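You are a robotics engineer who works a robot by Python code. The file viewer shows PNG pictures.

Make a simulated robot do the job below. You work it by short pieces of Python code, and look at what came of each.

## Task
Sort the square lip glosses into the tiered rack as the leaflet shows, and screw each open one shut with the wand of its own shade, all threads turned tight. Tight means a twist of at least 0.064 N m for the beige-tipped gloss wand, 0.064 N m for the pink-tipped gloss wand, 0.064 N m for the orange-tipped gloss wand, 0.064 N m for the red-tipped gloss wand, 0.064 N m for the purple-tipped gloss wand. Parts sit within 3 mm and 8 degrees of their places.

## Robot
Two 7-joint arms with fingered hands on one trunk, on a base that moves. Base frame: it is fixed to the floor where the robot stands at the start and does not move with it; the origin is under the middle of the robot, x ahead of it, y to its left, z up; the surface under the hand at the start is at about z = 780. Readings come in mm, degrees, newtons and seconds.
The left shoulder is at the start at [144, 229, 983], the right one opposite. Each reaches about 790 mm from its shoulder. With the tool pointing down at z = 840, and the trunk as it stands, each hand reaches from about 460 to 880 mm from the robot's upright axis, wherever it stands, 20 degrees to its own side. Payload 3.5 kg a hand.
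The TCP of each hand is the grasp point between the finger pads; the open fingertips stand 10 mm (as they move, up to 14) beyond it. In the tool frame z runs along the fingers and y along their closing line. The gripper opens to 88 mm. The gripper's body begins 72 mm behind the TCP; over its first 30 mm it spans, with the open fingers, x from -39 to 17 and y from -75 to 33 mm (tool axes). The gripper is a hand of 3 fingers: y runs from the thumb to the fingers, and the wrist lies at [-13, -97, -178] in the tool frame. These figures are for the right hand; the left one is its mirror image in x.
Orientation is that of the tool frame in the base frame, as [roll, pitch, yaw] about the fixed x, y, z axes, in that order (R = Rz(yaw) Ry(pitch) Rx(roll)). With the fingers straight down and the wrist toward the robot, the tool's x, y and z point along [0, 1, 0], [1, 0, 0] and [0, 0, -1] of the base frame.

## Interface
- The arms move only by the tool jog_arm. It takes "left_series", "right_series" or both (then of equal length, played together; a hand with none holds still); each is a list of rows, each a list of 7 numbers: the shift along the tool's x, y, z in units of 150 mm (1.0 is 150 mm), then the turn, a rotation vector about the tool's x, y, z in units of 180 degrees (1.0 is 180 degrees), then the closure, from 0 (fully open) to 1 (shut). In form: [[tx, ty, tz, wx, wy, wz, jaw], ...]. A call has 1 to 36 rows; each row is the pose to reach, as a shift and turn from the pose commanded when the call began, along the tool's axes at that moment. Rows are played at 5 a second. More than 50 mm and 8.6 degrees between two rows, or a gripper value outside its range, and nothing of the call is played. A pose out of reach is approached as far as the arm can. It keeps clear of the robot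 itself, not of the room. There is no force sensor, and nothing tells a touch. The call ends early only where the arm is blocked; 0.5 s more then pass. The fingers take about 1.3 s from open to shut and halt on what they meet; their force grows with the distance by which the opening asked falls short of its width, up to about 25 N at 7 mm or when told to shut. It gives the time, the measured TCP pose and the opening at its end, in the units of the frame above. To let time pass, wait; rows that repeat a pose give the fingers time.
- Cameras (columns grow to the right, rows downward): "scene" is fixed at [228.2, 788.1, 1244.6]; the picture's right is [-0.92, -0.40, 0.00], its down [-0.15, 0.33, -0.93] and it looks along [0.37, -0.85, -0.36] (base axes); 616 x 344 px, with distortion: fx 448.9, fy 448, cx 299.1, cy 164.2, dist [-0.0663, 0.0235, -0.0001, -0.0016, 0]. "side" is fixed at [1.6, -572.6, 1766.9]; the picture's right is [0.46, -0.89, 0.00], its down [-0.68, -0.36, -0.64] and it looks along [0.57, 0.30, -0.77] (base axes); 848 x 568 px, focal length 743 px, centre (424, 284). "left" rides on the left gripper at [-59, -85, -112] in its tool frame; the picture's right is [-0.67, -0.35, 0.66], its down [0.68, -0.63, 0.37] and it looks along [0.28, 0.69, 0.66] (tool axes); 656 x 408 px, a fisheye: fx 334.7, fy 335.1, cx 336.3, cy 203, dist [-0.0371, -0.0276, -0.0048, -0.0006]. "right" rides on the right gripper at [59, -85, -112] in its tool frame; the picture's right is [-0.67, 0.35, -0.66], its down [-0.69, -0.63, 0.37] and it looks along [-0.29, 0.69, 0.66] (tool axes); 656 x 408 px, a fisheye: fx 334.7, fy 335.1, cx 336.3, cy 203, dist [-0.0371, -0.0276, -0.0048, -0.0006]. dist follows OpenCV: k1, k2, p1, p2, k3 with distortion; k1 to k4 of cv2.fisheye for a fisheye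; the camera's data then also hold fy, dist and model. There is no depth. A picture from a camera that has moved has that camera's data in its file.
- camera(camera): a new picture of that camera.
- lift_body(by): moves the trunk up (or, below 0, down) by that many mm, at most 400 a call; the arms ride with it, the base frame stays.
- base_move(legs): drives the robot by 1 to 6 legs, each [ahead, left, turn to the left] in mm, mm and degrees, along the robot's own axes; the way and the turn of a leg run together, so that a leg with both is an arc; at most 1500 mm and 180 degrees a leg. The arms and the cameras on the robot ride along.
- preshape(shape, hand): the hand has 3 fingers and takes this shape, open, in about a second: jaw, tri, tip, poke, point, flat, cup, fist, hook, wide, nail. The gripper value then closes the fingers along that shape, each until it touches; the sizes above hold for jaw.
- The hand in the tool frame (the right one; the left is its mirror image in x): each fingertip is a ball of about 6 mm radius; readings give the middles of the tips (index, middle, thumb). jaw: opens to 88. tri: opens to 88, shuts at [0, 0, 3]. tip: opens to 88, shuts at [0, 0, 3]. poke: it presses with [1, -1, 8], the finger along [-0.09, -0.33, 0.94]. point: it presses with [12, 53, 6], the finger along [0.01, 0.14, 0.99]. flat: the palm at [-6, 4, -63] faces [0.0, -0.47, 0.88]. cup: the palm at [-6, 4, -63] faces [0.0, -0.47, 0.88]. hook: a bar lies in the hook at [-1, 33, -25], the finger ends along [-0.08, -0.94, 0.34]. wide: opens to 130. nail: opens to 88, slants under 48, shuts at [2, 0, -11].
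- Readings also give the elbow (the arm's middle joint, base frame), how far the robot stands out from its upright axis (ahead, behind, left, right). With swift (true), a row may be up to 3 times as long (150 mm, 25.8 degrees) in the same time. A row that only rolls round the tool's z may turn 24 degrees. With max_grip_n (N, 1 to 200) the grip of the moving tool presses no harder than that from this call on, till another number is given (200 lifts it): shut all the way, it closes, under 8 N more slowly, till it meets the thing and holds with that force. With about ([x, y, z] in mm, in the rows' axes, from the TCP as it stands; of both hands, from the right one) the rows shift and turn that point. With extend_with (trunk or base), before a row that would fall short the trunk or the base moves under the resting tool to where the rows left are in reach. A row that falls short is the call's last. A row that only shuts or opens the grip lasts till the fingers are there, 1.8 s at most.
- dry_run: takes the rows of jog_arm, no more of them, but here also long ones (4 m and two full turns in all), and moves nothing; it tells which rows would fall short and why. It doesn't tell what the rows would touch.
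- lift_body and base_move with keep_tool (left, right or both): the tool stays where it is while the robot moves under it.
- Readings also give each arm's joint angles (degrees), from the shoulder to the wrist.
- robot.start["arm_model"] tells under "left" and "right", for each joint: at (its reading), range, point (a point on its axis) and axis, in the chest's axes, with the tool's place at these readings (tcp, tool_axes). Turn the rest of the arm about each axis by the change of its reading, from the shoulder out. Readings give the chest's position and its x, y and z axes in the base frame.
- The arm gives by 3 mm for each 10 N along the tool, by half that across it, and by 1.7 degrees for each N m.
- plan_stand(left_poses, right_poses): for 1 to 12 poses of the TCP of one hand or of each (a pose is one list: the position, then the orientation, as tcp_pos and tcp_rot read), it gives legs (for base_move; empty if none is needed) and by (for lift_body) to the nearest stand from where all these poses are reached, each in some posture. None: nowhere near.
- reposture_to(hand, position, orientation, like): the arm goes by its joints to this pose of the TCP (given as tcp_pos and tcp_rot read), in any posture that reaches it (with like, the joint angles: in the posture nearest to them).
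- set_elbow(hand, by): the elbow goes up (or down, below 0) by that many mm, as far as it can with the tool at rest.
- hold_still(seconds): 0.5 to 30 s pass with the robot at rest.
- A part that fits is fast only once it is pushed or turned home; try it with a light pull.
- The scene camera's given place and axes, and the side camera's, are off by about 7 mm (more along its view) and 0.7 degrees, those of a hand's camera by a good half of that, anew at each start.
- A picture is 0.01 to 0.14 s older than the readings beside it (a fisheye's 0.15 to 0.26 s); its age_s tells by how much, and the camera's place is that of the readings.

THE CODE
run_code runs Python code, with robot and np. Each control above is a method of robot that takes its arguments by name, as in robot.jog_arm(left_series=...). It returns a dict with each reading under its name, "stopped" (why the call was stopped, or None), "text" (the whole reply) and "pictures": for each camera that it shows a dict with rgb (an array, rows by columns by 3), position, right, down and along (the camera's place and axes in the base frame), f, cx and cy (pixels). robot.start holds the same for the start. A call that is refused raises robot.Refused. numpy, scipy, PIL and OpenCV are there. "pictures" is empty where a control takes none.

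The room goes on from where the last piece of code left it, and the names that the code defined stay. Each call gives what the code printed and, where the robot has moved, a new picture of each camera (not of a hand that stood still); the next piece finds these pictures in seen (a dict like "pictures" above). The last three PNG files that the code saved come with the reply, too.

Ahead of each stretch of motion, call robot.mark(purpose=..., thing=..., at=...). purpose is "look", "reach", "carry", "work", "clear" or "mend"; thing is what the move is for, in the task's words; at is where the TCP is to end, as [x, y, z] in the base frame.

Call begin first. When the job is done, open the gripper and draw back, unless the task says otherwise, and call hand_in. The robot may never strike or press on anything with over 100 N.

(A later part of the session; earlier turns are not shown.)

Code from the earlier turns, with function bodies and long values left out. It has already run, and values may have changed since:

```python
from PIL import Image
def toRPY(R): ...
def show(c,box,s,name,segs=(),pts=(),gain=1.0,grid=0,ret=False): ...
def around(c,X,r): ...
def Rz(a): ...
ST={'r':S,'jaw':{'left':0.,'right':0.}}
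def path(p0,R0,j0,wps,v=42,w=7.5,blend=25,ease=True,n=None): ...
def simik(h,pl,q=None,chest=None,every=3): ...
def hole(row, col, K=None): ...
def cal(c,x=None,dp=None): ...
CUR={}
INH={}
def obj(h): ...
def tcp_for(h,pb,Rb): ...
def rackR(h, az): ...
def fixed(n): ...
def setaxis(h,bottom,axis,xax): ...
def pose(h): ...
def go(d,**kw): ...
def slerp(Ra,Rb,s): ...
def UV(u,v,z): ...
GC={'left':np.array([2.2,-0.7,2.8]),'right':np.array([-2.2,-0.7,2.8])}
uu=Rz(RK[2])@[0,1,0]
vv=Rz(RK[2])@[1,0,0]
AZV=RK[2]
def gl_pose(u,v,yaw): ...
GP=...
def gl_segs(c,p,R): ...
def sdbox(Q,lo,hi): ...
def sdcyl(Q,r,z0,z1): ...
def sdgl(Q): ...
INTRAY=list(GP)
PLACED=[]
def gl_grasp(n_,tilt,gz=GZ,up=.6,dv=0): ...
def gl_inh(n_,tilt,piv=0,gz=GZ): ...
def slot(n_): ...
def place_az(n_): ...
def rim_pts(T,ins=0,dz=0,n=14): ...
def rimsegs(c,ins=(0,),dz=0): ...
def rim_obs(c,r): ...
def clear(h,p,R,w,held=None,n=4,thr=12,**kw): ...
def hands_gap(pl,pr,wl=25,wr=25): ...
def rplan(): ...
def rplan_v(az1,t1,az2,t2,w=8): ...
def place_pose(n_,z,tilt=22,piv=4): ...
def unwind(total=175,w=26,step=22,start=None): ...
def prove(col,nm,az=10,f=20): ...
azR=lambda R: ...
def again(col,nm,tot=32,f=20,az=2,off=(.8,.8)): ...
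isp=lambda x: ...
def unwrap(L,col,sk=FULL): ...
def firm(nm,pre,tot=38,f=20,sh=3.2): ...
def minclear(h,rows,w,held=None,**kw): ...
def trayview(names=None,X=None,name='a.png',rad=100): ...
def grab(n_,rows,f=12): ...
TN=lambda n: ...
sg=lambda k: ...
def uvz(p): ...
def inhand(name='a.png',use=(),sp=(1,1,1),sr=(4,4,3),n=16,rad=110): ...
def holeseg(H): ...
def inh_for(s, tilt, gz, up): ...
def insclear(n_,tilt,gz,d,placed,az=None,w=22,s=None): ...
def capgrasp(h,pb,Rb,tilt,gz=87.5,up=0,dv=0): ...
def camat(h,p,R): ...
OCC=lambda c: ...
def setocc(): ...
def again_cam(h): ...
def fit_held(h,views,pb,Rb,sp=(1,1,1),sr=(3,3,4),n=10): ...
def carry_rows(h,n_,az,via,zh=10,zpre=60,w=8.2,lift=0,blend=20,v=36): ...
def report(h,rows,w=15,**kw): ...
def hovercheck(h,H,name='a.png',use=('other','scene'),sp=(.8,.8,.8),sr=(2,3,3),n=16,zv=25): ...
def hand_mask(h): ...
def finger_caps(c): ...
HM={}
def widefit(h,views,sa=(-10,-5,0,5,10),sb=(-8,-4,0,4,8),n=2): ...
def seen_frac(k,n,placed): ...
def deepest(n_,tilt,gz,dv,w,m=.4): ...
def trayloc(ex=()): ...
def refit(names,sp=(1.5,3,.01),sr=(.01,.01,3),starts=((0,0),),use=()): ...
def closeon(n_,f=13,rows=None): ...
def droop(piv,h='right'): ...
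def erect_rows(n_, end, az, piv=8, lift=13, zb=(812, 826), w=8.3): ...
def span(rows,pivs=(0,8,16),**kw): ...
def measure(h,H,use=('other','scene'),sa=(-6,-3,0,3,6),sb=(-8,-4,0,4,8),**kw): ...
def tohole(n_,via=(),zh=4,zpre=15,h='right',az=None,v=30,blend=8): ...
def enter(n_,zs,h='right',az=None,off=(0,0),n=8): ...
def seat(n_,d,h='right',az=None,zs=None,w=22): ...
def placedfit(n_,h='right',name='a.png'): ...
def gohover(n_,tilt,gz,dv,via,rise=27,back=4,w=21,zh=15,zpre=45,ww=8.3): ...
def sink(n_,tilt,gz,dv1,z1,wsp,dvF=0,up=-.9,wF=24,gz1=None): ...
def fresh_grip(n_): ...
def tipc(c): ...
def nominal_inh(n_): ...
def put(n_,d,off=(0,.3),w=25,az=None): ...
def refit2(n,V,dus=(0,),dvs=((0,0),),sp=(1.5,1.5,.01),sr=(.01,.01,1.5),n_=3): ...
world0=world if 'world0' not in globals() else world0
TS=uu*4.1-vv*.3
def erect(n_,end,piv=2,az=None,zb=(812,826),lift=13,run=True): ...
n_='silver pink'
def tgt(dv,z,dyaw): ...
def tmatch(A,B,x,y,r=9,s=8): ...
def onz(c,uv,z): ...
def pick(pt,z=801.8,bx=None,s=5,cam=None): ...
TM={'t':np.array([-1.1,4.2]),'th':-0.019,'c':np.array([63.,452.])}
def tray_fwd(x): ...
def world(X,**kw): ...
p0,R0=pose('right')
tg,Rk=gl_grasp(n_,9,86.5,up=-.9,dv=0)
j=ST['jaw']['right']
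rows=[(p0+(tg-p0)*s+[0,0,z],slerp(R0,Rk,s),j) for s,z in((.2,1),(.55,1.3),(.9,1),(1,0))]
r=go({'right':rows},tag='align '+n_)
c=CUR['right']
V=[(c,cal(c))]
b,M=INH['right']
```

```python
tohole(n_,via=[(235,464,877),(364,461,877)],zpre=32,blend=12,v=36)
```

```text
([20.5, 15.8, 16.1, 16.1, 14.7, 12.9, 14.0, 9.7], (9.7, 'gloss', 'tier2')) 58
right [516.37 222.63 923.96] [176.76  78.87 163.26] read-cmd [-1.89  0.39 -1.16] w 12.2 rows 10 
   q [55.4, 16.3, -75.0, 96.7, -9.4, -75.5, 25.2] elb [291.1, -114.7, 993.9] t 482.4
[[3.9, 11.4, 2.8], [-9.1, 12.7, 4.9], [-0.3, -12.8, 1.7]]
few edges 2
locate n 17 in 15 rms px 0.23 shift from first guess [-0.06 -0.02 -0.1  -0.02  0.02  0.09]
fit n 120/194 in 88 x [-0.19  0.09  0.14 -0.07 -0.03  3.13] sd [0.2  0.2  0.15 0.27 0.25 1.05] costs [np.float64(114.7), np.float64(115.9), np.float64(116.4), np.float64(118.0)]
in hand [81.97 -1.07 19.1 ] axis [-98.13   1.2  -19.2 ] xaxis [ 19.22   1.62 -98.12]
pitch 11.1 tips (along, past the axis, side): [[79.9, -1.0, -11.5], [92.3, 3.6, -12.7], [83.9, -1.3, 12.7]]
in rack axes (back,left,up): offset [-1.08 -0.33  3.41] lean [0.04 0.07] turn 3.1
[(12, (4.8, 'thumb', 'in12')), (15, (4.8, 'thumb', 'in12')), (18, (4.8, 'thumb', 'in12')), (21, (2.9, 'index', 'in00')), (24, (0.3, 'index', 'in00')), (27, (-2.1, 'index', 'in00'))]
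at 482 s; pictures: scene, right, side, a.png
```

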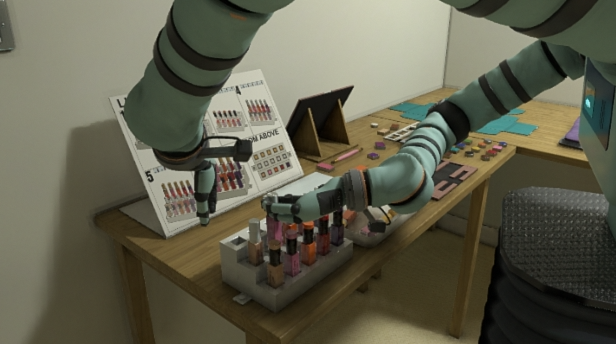

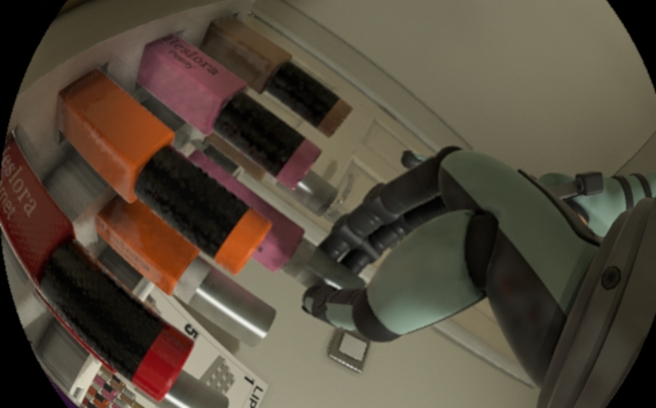

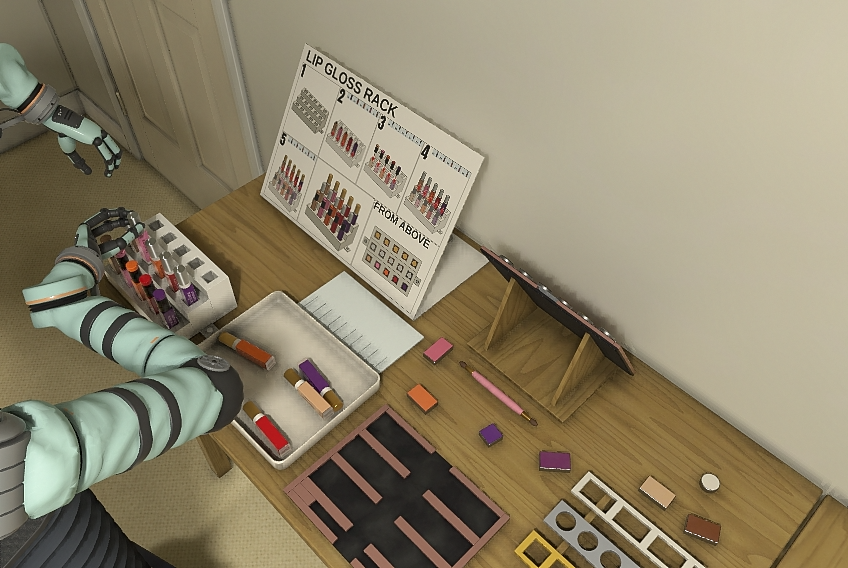

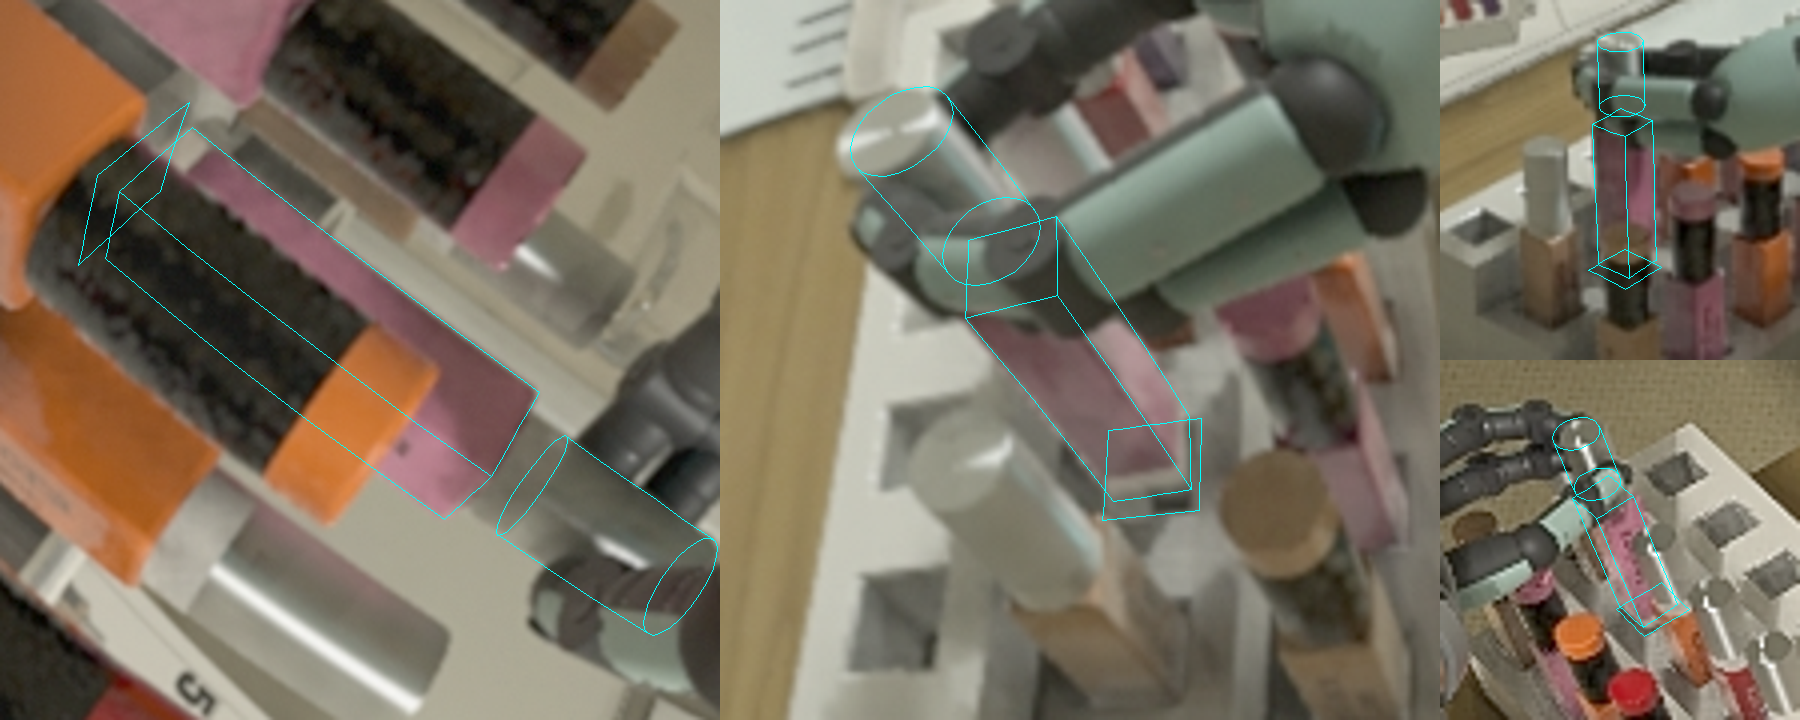

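```python
H=hole(*slot(n_));oo=cal(CUR['left']);pb,Rb=obj('right');o=Image.new('RGB',(1760,880))
o.paste(show(oo,around(oo,H+[0,0,20],55),8,'',[],gain=1.5,ret=True),(0,0));o.paste(show(oo,around(oo,H+[0,0,20],55),8,'',gl_segs(oo,pb,Rb)+holeseg(H),gain=1.5,ret=True),(880,0));o.save('a.png')
```

```text
at 482 s; pictures: a.png
```

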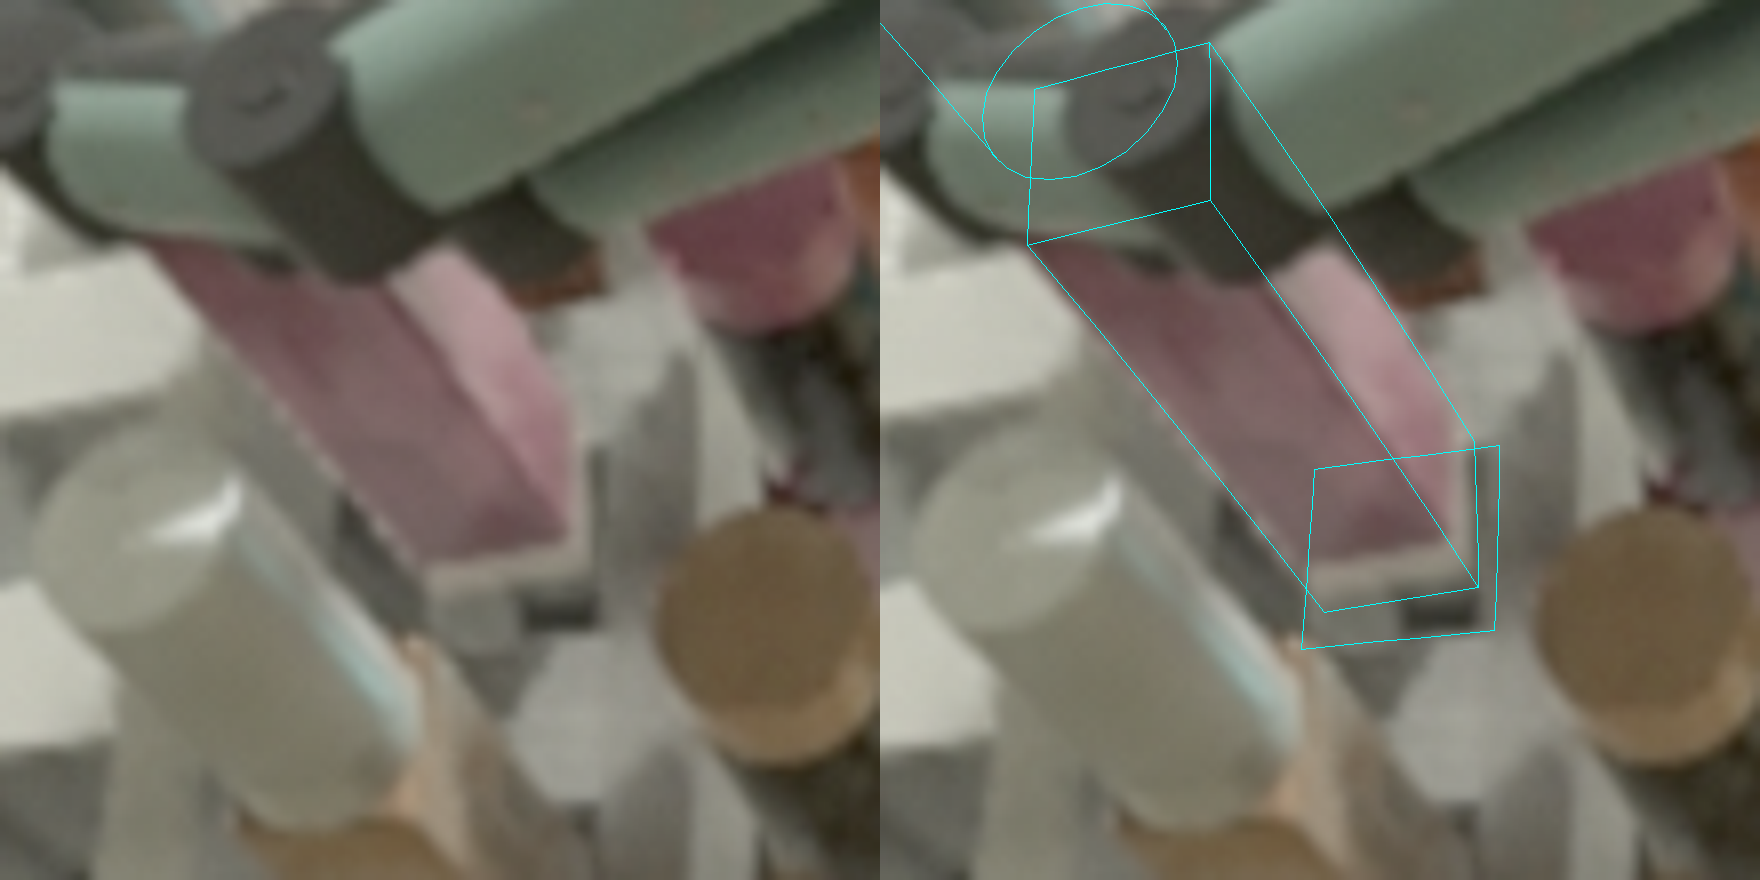

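```python
put(n_,21,off=(-.3,.2),w=24)
```

```text
right [517.3  222.75 915.45] [177.09  78.84 160.52] read-cmd [ 0.23 -0.66  1.17] w 11.8 rows 3 
   q [53.9, 13.8, -74.2, 94.0, -10.3, -77.9, 25.9] elb [284.7, -104.4, 984.5] t 484.1
[[5.3, 10.9, 4.0], [-9.6, 12.1, 5.1], [-0.5, -12.6, 1.9]]
few edges 2
locate n 14 in 13 rms px 0.18 shift from first guess [ 0.08 -0.27 -0.15  0.01 -0.03  0.06]
fit n 116/194 in 82 x [-0.37 -0.62 -0.4  -0.6   0.81  0.3 ] sd [0.18 0.19 0.18 0.24 0.22 1.24] costs [np.float64(117.5), np.float64(117.8), np.float64(124.7), np.float64(124.8)]
in hand [82.07  0.4  20.71] axis [-97.86   0.18 -20.6 ] xaxis [ 20.6    1.09 -97.85]
pitch 11.9 tips (along, past the axis, side): [[78.6, -0.5, -10.4], [92.9, 3.6, -11.5], [84.7, -1.4, 13.1]]
in rack axes (back,left,up): offset [ 1.27  1.32 -5.5 ] lean [-0.73 -0.47] turn 0.3
depth -5.501182563051998 slip 0.4705764971942159
[-12.  -18.5 -21. ] [(3.2, 'thumb', 'in12'), (3.3, 'index', 'in00')]
right [517.35 222.19 900.02] [179.11  78.22 162.07] read-cmd [ 1.23 -0.12  0.04] w 11.8 rows 3 
   q [52.9, 13.0, -75.0, 91.5, -12.0, -76.9, 27.1] elb [279.8, -105.7, 981.1] t 485.0
[[5.3, 10.9, 4.0], [-9.6, 12.1, 5.1], [-0.5, -12.6, 1.9]]
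right [517.64 222.1  900.11] [179.11  78.27 162.03] read-cmd [ 0.88 -0.28  0.28] w 24.4 rows 1 
   q [52.9, 13.0, -75.0, 91.6, -11.9, -77.0, 27.0] elb [279.8, -105.7, 981.1] t 486.5
few edges 0
locate n 21 in 18 rms px 0.2 shift from first guess [-0.04 -0.3  -0.08 -0.03 -0.01  0.03]
placed: costs [97, 97, 104] foot [ -0.33   0.65 -26.72] lean [0.2  0.77] turn -0.9
at 486 s; pictures: scene, right, side, a.png
```

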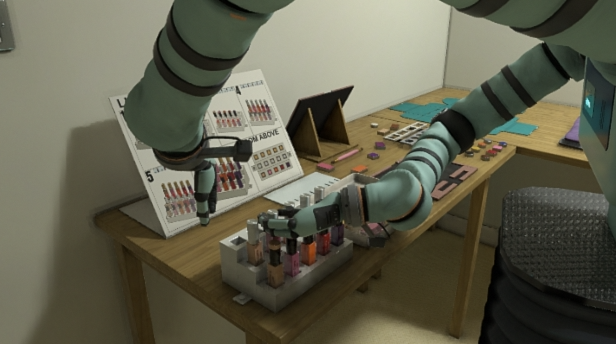

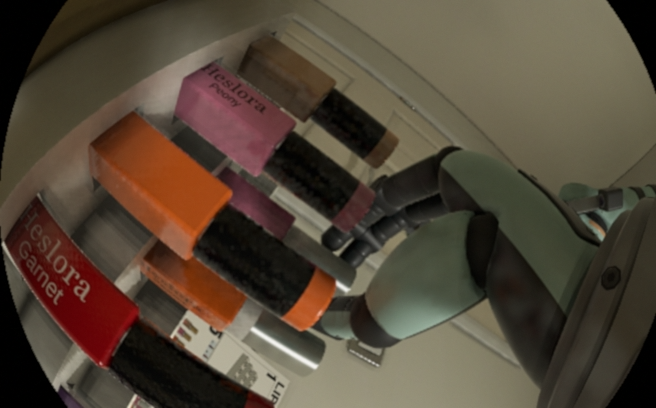

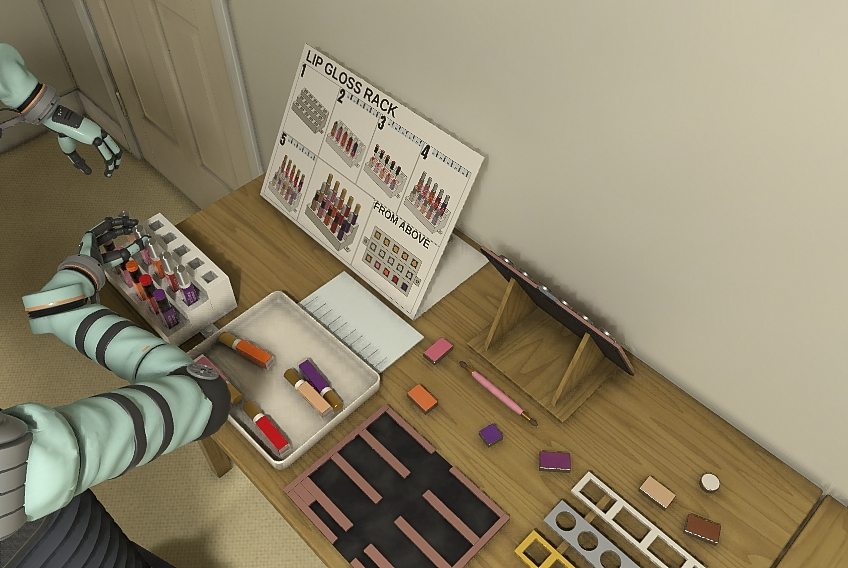

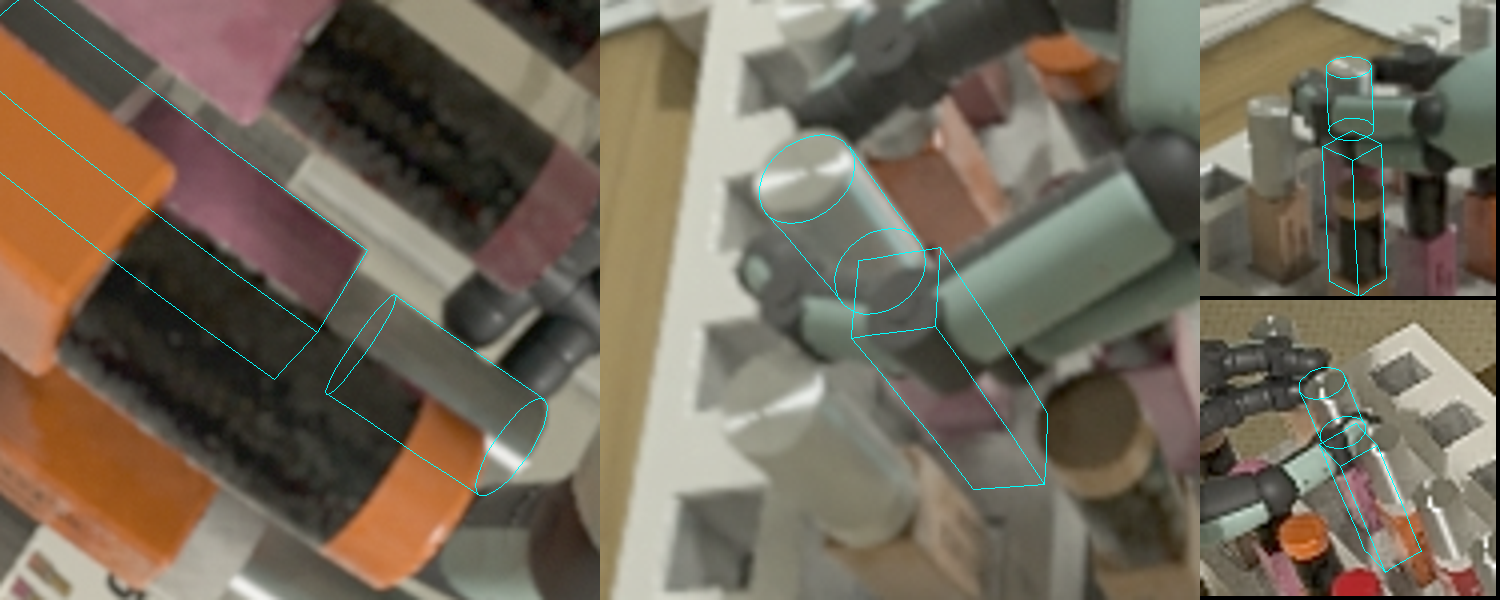

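```python
V=[fixed('side'),fixed('scene')]
s2,sc2=V[0]
for k in('gold beige','gold purple','gold orange','gold red'): 
    g=GP[k].copy();refit2(k,[V[0]],dvs=((0,0),(2,2),(-2,-2)),n_=4);print(GP[k]);
    if k in('gold beige','gold purple'): GP[k]=g
show(sc2,around(sc2,UV(60,450,800),110),7,'a.png',[s for n in INTRAY for s in gl_segs(sc2,*gl_pose(*GP[n]))],gain=1.3)
print(GC)
for n,pl in (('gold beige',[]),('gold orange',[(2,0),(2,1)]),('gold red',[(2,0),(2,1),(2,2)])):
    for tilt in (10,13,16):
        print(n,tilt,[(d,insclear(n,tilt,89.5,d,PLACED+pl,w=24)) for d in (9,12,15,18,22)])
for n,pl in (('gold pink',[(2,0)]),('gold pink',[(2,0),(2,2)]),('gold purple',[(2,0),(2,1),(2,2),(2,3)])):
    print(n,[(d,insclear(n,11,86.5,d,PLACED+pl,w=24)) for d in (12,18,22,25)])
```

```text
gold beige cost [10, 11, 15] moved: bottom [1.9 1.5] cap [1.9 1.5]
[-46.73 465.43   1.31]
gold purple cost [19, 21, 24] moved: bottom [1.8 1.3] cap [1.8 2. ]
[ 53.79 493.61 185.07]
gold orange cost [9, 9, 15] moved: bottom [1.2 1. ] cap [1.2 0.9]
[ 85.6  459.56 -13.75]
gold red cost [13, 14, 38] moved: bottom [0.2 0.8] cap [0.2 0.5]
[-49.94 382.41   3.39]
{'left': array([ 2.2, -0.7,  2.8]), 'right': array([-2.2, -0.7,  2.8])}
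gold beige 10 [(9, (6.2, 'flange', 'in13')), (12, (3.4, 'flange', 'in13')), (15, (0.7, 'flange', 'in13')), (18, (-1.7, 'flange', 'in13')), (22, (-4.2, 'flange', 'in13'))]
gold beige 13 [(9, (12.6, 'flange', 'in13')), (12, (9.7, 'flange', 'in13')), (15, (6.9, 'flange', 'in13')), (18, (4.1, 'flange', 'in13')), (22, (0.6, 'flange', 'in13'))]
gold beige 16 [(9, (19.1, 'flange', 'in13')), (12, (16.2, 'flange', 'in13')), (15, (13.3, 'flange', 'in13')), (18, (10.4, 'flange', 'in13')), (22, (6.6, 'flange', 'in13'))]
gold orange 10 [(9, (27.5, 'palm', 'in14')), (12, (24.8, 'palm', 'in14')), (15, (22.3, 'palm', 'in14')), (18, (19.8, 'palm', 'in14')), (22, (16.1, 'thumb', 'in13'))]
gold orange 13 [(9, (28.5, 'thumb', 'in12')), (12, (25.8, 'thumb', 'in12')), (15, (23.1, 'thumb', 'in12')), (18, (20.5, 'thumb', 'in12')), (22, (17.2, 'thumb', 'in12'))]
gold orange 16 [(9, (28.6, 'thumb tip', 'in12')), (12, (26.0, 'thumb tip', 'in12')), (15, (23.4, 'thumb tip', 'in12')), (18, (20.9, 'thumb', 'in12')), (22, (17.5, 'thumb', 'in12'))]
gold red 10 [(9, (28.0, 'thumb', 'in13')), (12, (25.3, 'thumb', 'in13')), (15, (22.7, 'thumb', 'in13')), (18, (19.9, 'thumb', 'in14')), (22, (16.1, 'thumb', 'in14'))]
gold red 13 [(9, (28.5, 'thumb', 'in13')), (12, (25.8, 'thumb', 'in13')), (15, (23.1, 'thumb', 'in13')), (18, (20.5, 'thumb', 'in13')), (22, (17.2, 'thumb', 'in13'))]
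gold red 16 [(9, (28.6, 'thumb tip', 'in13')), (12, (26.0, 'thumb tip', 'in13')), (15, (23.4, 'thumb tip', 'in13')), (18, (20.9, 'thumb', 'in13')), (22, (17.5, 'thumb', 'in13'))]
gold pink [(12, (5.3, 'index', 'in20')), (18, (4.5, 'middle', 'in20')), (22, (1.5, 'index', 'in10')), (25, (-1.4, 'index', 'in10'))]
gold pink [(12, (5.3, 'index', 'in20')), (18, (4.5, 'middle', 'in20')), (22, (1.5, 'index', 'in10')), (25, (-1.4, 'index', 'in10'))]
gold purple [(12, (5.3, 'index', 'in23')), (18, (4.5, 'middle', 'in23')), (22, (1.5, 'index', 'in13')), (25, (-1.4, 'index', 'in13'))]
at 486 s; pictures: a.png
```

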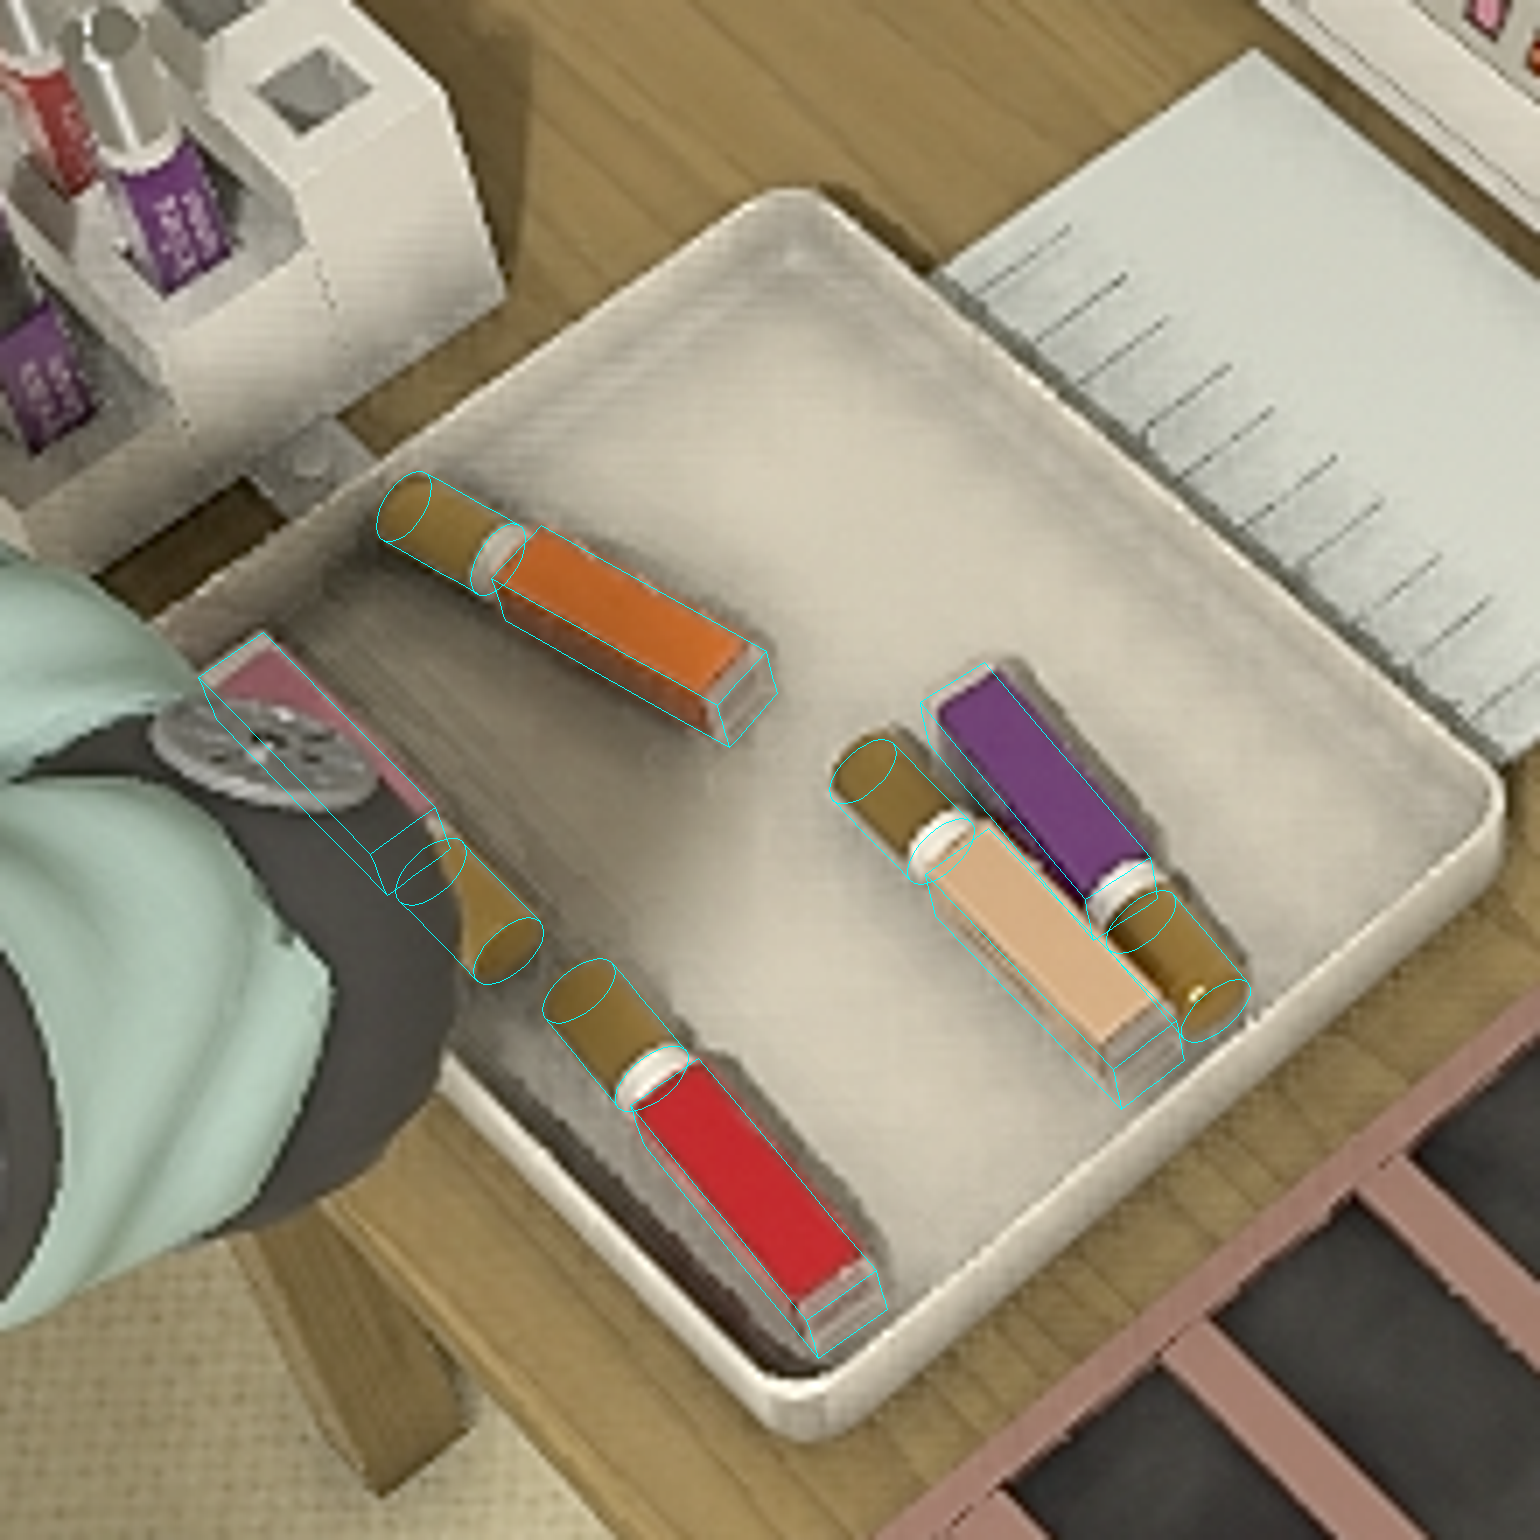

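```python
GP['gold beige']=np.array([-47.7,464.8,1.3]);GP['gold purple']=np.array([52.9,493.,185.2])
n_='gold beige'
for w in(21,):
    print([(dv,deepest(n_,11,88.5,dv,w)) for dv in(-8,-7,-6,-5,-4)])
def pushpose(n_,tilt,gz,dv,z,dyaw,g=None):
    k=GP[n_];GP[n_]=k if g is None else g;p,R=gl_grasp(n_,tilt,gz,up=z,dv=dv);GP[n_]=k;R2=Rz(-dyaw)@R
    return p+R@GC['right']-R2@GC['right'],R2
for dv,z,dy in((-6.3,11.5,0),(-9,10.5,-1.5),(-12,6,-5),(-13,2,-8),(-12,-.9,-9)):
    p,R=pushpose(n_,11,88.5,dv,z,dy);print(uvz(p),toRPY(R),clear('right',p,R,21.4,n=4,thr=9))
# reach test
k=INH['right'];INH['right']=inh_for(1,13,88.5,0)
q=np.array(ST['r']['right_joint angles'])
tg,Rk=pushpose(n_,11,88.5,-12,0,-9);p0,R0=pose('right')
q1,m=simik('right',path(p0,R0,0,[(p0+[0,0,30],R0,0),(UV(215,425,950),slerp(R0,Rk,.25),0),(tg+[0,0,50],Rk,0),(tg,Rk,0)]),every=5)
Rb=rackR('right',AZV);pe,Re=tcp_for('right',UV(150,475,870),Rb);ph,_=tcp_for('right',hole(2,0)+[0,0,12],Rb)
q2,m=simik('right',path(tg,Rk,0,[(tg+[0,0,24],Rk,0),(pe,Re,0),(ph,Re,0),(ph-[0,0,30],Re,0)]),q=q1,every=3)
print(clear('right',ph,Re,15,held=INH['right'],thr=40),hands_gap([pose('left')],[(ph,Re,0),(ph-[0,0,30],Re,0)]))
INH['right']=k
```

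```text
[(-8, (np.float64(14.0), 'index tip', 'gold beige')), (-7, (np.float64(13.5), 'index tip', 'gold beige')), (-6, (np.float64(13.5), 'index tip', 'gold purple')), (-5, (np.float64(15.0), 'index tip', 'gold purple')), (-4, (np.float64(15.5), 'index tip', 'gold purple'))]
[ 43.6 461.3 807.1] [180.    11.    71.12] [(-0.2, 'index tip', 'gold purple'), (-0.1, 'index tip', 'gold beige')]
[ 43.7 458.5 806.1] [180.    11.    72.62] [(-2.9, 'index tip', 'gold beige'), (1.9, 'middle tip', 'gold purple')]
[ 43.8 455.3 801.6] [180.    11.    76.12] [(-8.5, 'index tip', 'gold beige'), (2.9, 'middle tip', 'gold purple')]
[ 43.8 454.2 797.6] [-180.     11.     79.12] [(-9.3, 'index tip', 'gold beige'), (1.4, 'middle', 'gold purple')]
[ 43.8 455.1 794.7] [180.    11.    80.12] [(-9.0, 'index tip', 'gold beige'), (-0.7, 'middle', 'gold purple')]
0 [518. 222. 913.] [ 53.  13. -73.  93. -11. -77.  25.] 0.0 36 [ 281. -103.  982.]
5 [469.  66. 943.] [ 29.  21. -50. 123.  -2. -95.  25.] 0.0 21 [ 186. -175.  922.]
10 [458. -15. 894.] [  15.   10.  -30.  123.    3. -102.   35.] 0.0 21 [ 119. -135.  888.]
15 [447. -93. 841.] [  13.    6.   -9.  118.   21. -112.   52.] 0.0 26 [ 110. -124.  885.]
17 [447. -96. 796.] [  11.   12.  -14.  112.   19. -102.   56.] 0.0 32 [  99. -155.  887.]
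0 [447. -96. 809.] [  12.   12.  -13.  114.   21. -106.   57.] 0.0 30 [ 103. -155.  888.]
3 [458. -75. 851.] [  12.   15.   -7.  120.   39. -103.   63.] 0.0 24 [ 109. -172.  893.]
6 [471. -52. 887.] [ 11.  21.  -4. 121.  51. -88.  69.] 0.0 23 [ 104. -202.  901.]
9 [484. -28. 922.] [  9.  21.  -2. 119.  59. -69.  69.] 0.0 25 [  93. -207.  901.]
12 [497.  -4. 957.] [  8.  19.  -2. 115.  66. -49.  64.] 0.0 29 [  87. -194.  895.]
15 [530. 105. 961.] [ 17.   8. -13. 108.  44. -44.  75.] 0.0 31 [ 132. -129.  891.]
18 [566. 224. 962.] [ 30.  -2. -23.  90.  20. -36.  90.] 0.0 21 [188. -65. 913.]
20 [572. 245. 932.] [ 32.  -2. -27.  82.  12. -28.  95.] 0.0 21 [197. -61. 919.]
[(9.5, 'gloss', 'tier2'), (21.6, 'gloss', 'in10'), (31.5, 'gloss', 'tier1'), (32.0, 'flange', 'in13')] [41, 51]
at 486 s; pictures: none, as the robot has not moved
```

```python
gohover('gold beige',11,88.5,-6.5,[((225,425,952),.2),((100,450,905),.7)],rise=31,zh=19,zpre=48)
```

```text
([2.6, 4.5, 12.6, 19.0, 25.2, 31.4, 30.7, 35.5, 43.6, 54.6, 70.2, 87.9, 89.2, 75.5, 62.4, 45.8, 27.7, 10.1, 3.9], (2.6, 'index tip', 'in11')) 73
right [452.55 -97.62 815.02] [-179.65   10.88   71.46] read-cmd [-0.16  0.11  0.43] w 20.3 rows 19 
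   q [15.3, 14.1, -16.3, 112.4, 23.6, -114.8, 71.5] elb [123.3, -159.9, 893.5] t 491.2
[[5.0, 17.5, 2.6], [-9.4, 16.5, 2.1], [0.0, -16.8, 3.9]]
locate_by n 141 in 104 shift [ 1.2  -0.03 -0.53  0.2  -0.18 -0.06]
[ 0.7  1.1 18.7]
at 491 s; pictures: scene, right, side, a.png
```

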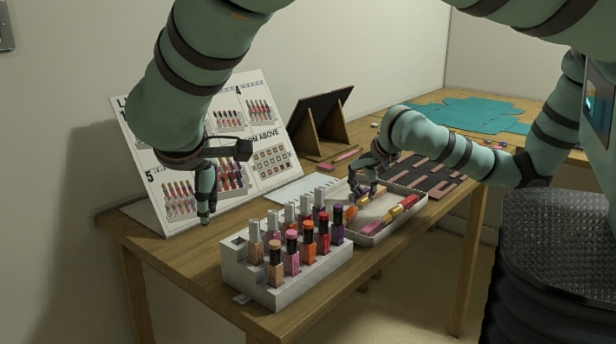

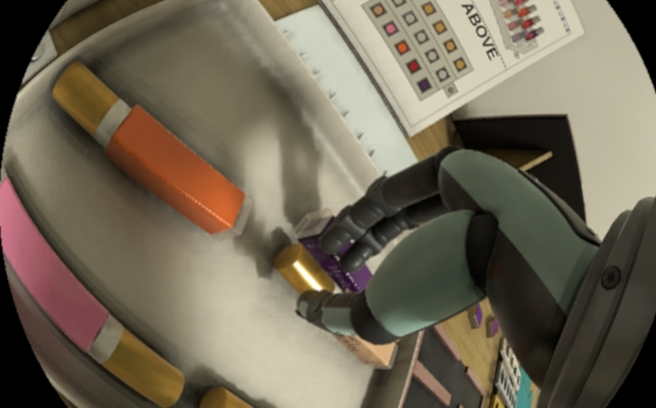

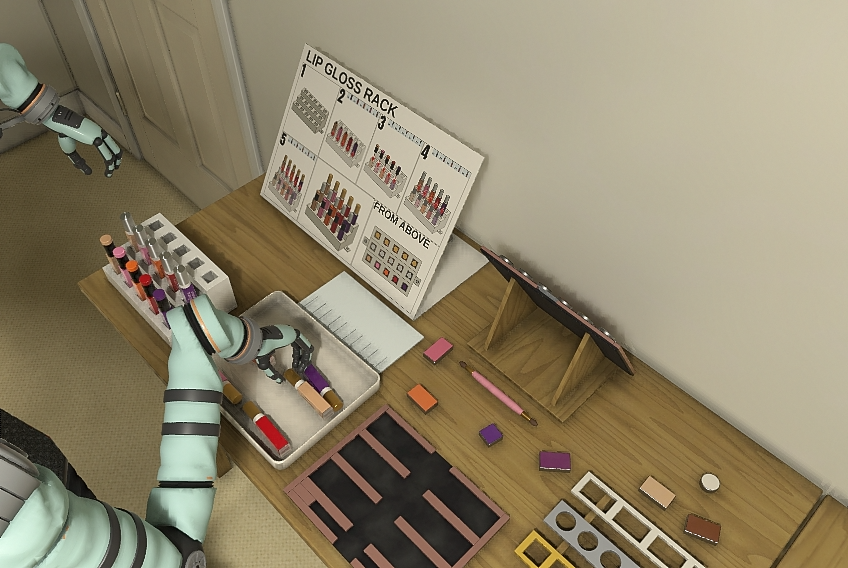

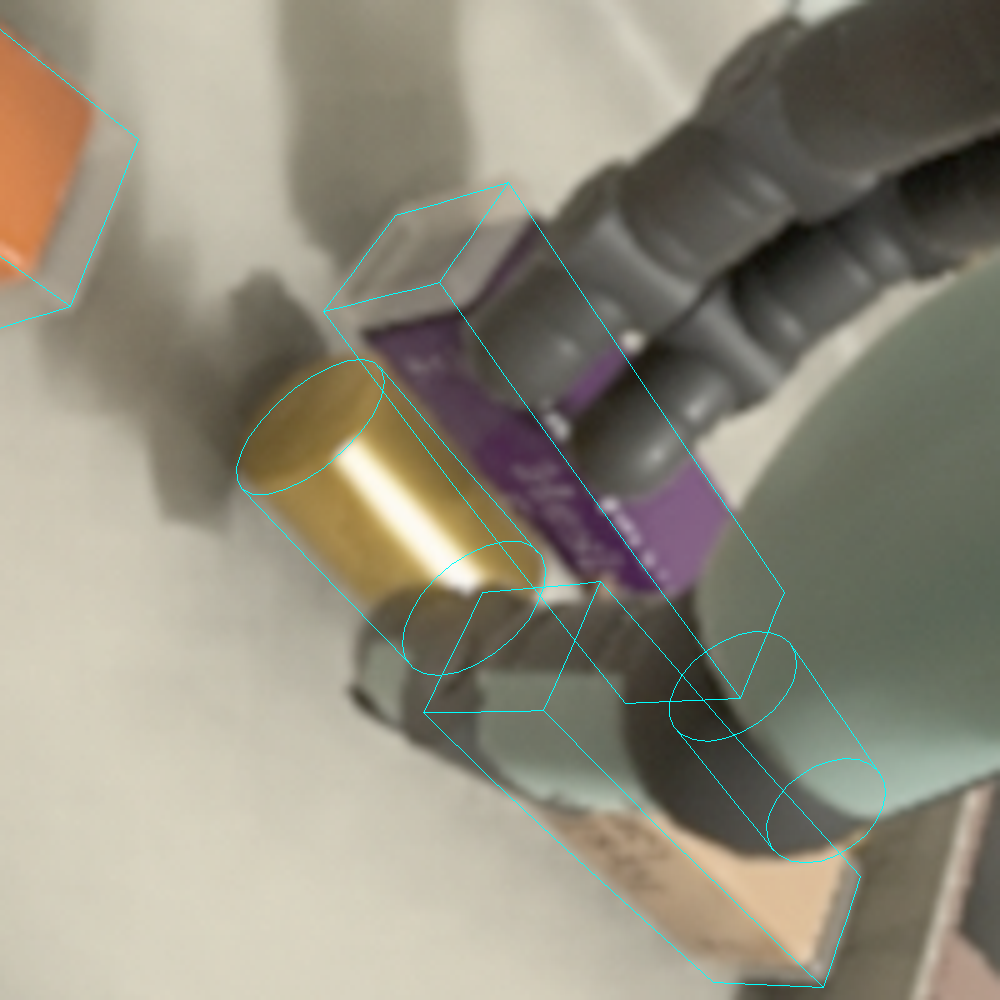

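```python
n_='gold beige';g0=GP[n_].copy();j=ST['jaw']['right']
rows=[(*pushpose(n_,11,88.5,dv,z,dy),j) for dv,z,dy in((-6.6,15.5,0),(-6.8,13.3,0),(-10,12.5,-1.5),(-13,10,-4.5),(-14.8,5.5,-8),(-14.8,1.5,-9.5),(-13.5,-.9,-9.5))]
robot.mark(purpose='reach',thing=TN(n_),at=list(rows[-1][0]))
r=go({'right':rows},tag='sink '+n_);print(r['right_fingertips'])
GP[n_]=g0+[0,3,-9.5]
HM.clear();HM['right']=hand_mask('right')
trayloc(ex=[n_,'gold purple']);c=CUR['right'];V=[(c,cal(c)),fixed('side')]
refit2(n_,V,dvs=[(a,b) for a in(-3,0,3,6) for b in(-3,0,3)])
refit2('gold purple',V,dvs=[(a,b) for a in(-3,0,3) for b in(0,3,6)])
print(GP[n_],uvz(pose('right')[0])-uvz(gl_grasp(n_,11,88.5,up=0)[0]),toRPY(pose('right')[1]),toRPY(gl_grasp(n_,11,88.5,up=0)[1]));trayview(rad=130)
k=V[1][1];show(k,around(k,UV(0,470,800),60),8,'b.png',[s for n in INTRAY for s in gl_segs(k,*gl_pose(*GP[n]))],gain=1.3)
```

```text
right [444.5  -95.15 801.23] [179.58  11.38  80.3 ] read-cmd [-1.17  0.09  6.52] w 20.5 rows 7 
   q [13.1, 20.8, -20.8, 113.6, 25.2, -105.7, 66.4] elb [109.6, -194.3, 902.0] t 492.7
[[5.0, 17.5, 2.6], [-9.4, 15.2, 2.9], [0.0, -16.8, 3.9]]
locate_by n 133 in 124 shift [ 0.05  0.21 -0.49  0.11 -0.15 -0.06]
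gold beige cost [58, 59, 60] moved: bottom [ 0.7 -1. ] cap [0.9 1. ]
gold purple cost [76, 78, 78] moved: bottom [0.9 0.7] cap [0.9 0.7]
[-47.04 466.78  -6.89] [ 0.3 -3.9  5.2] [179.45  11.25  80.22] [180.    11.    79.31]
at 493 s; pictures: scene, right, side, a.png, b.png
```

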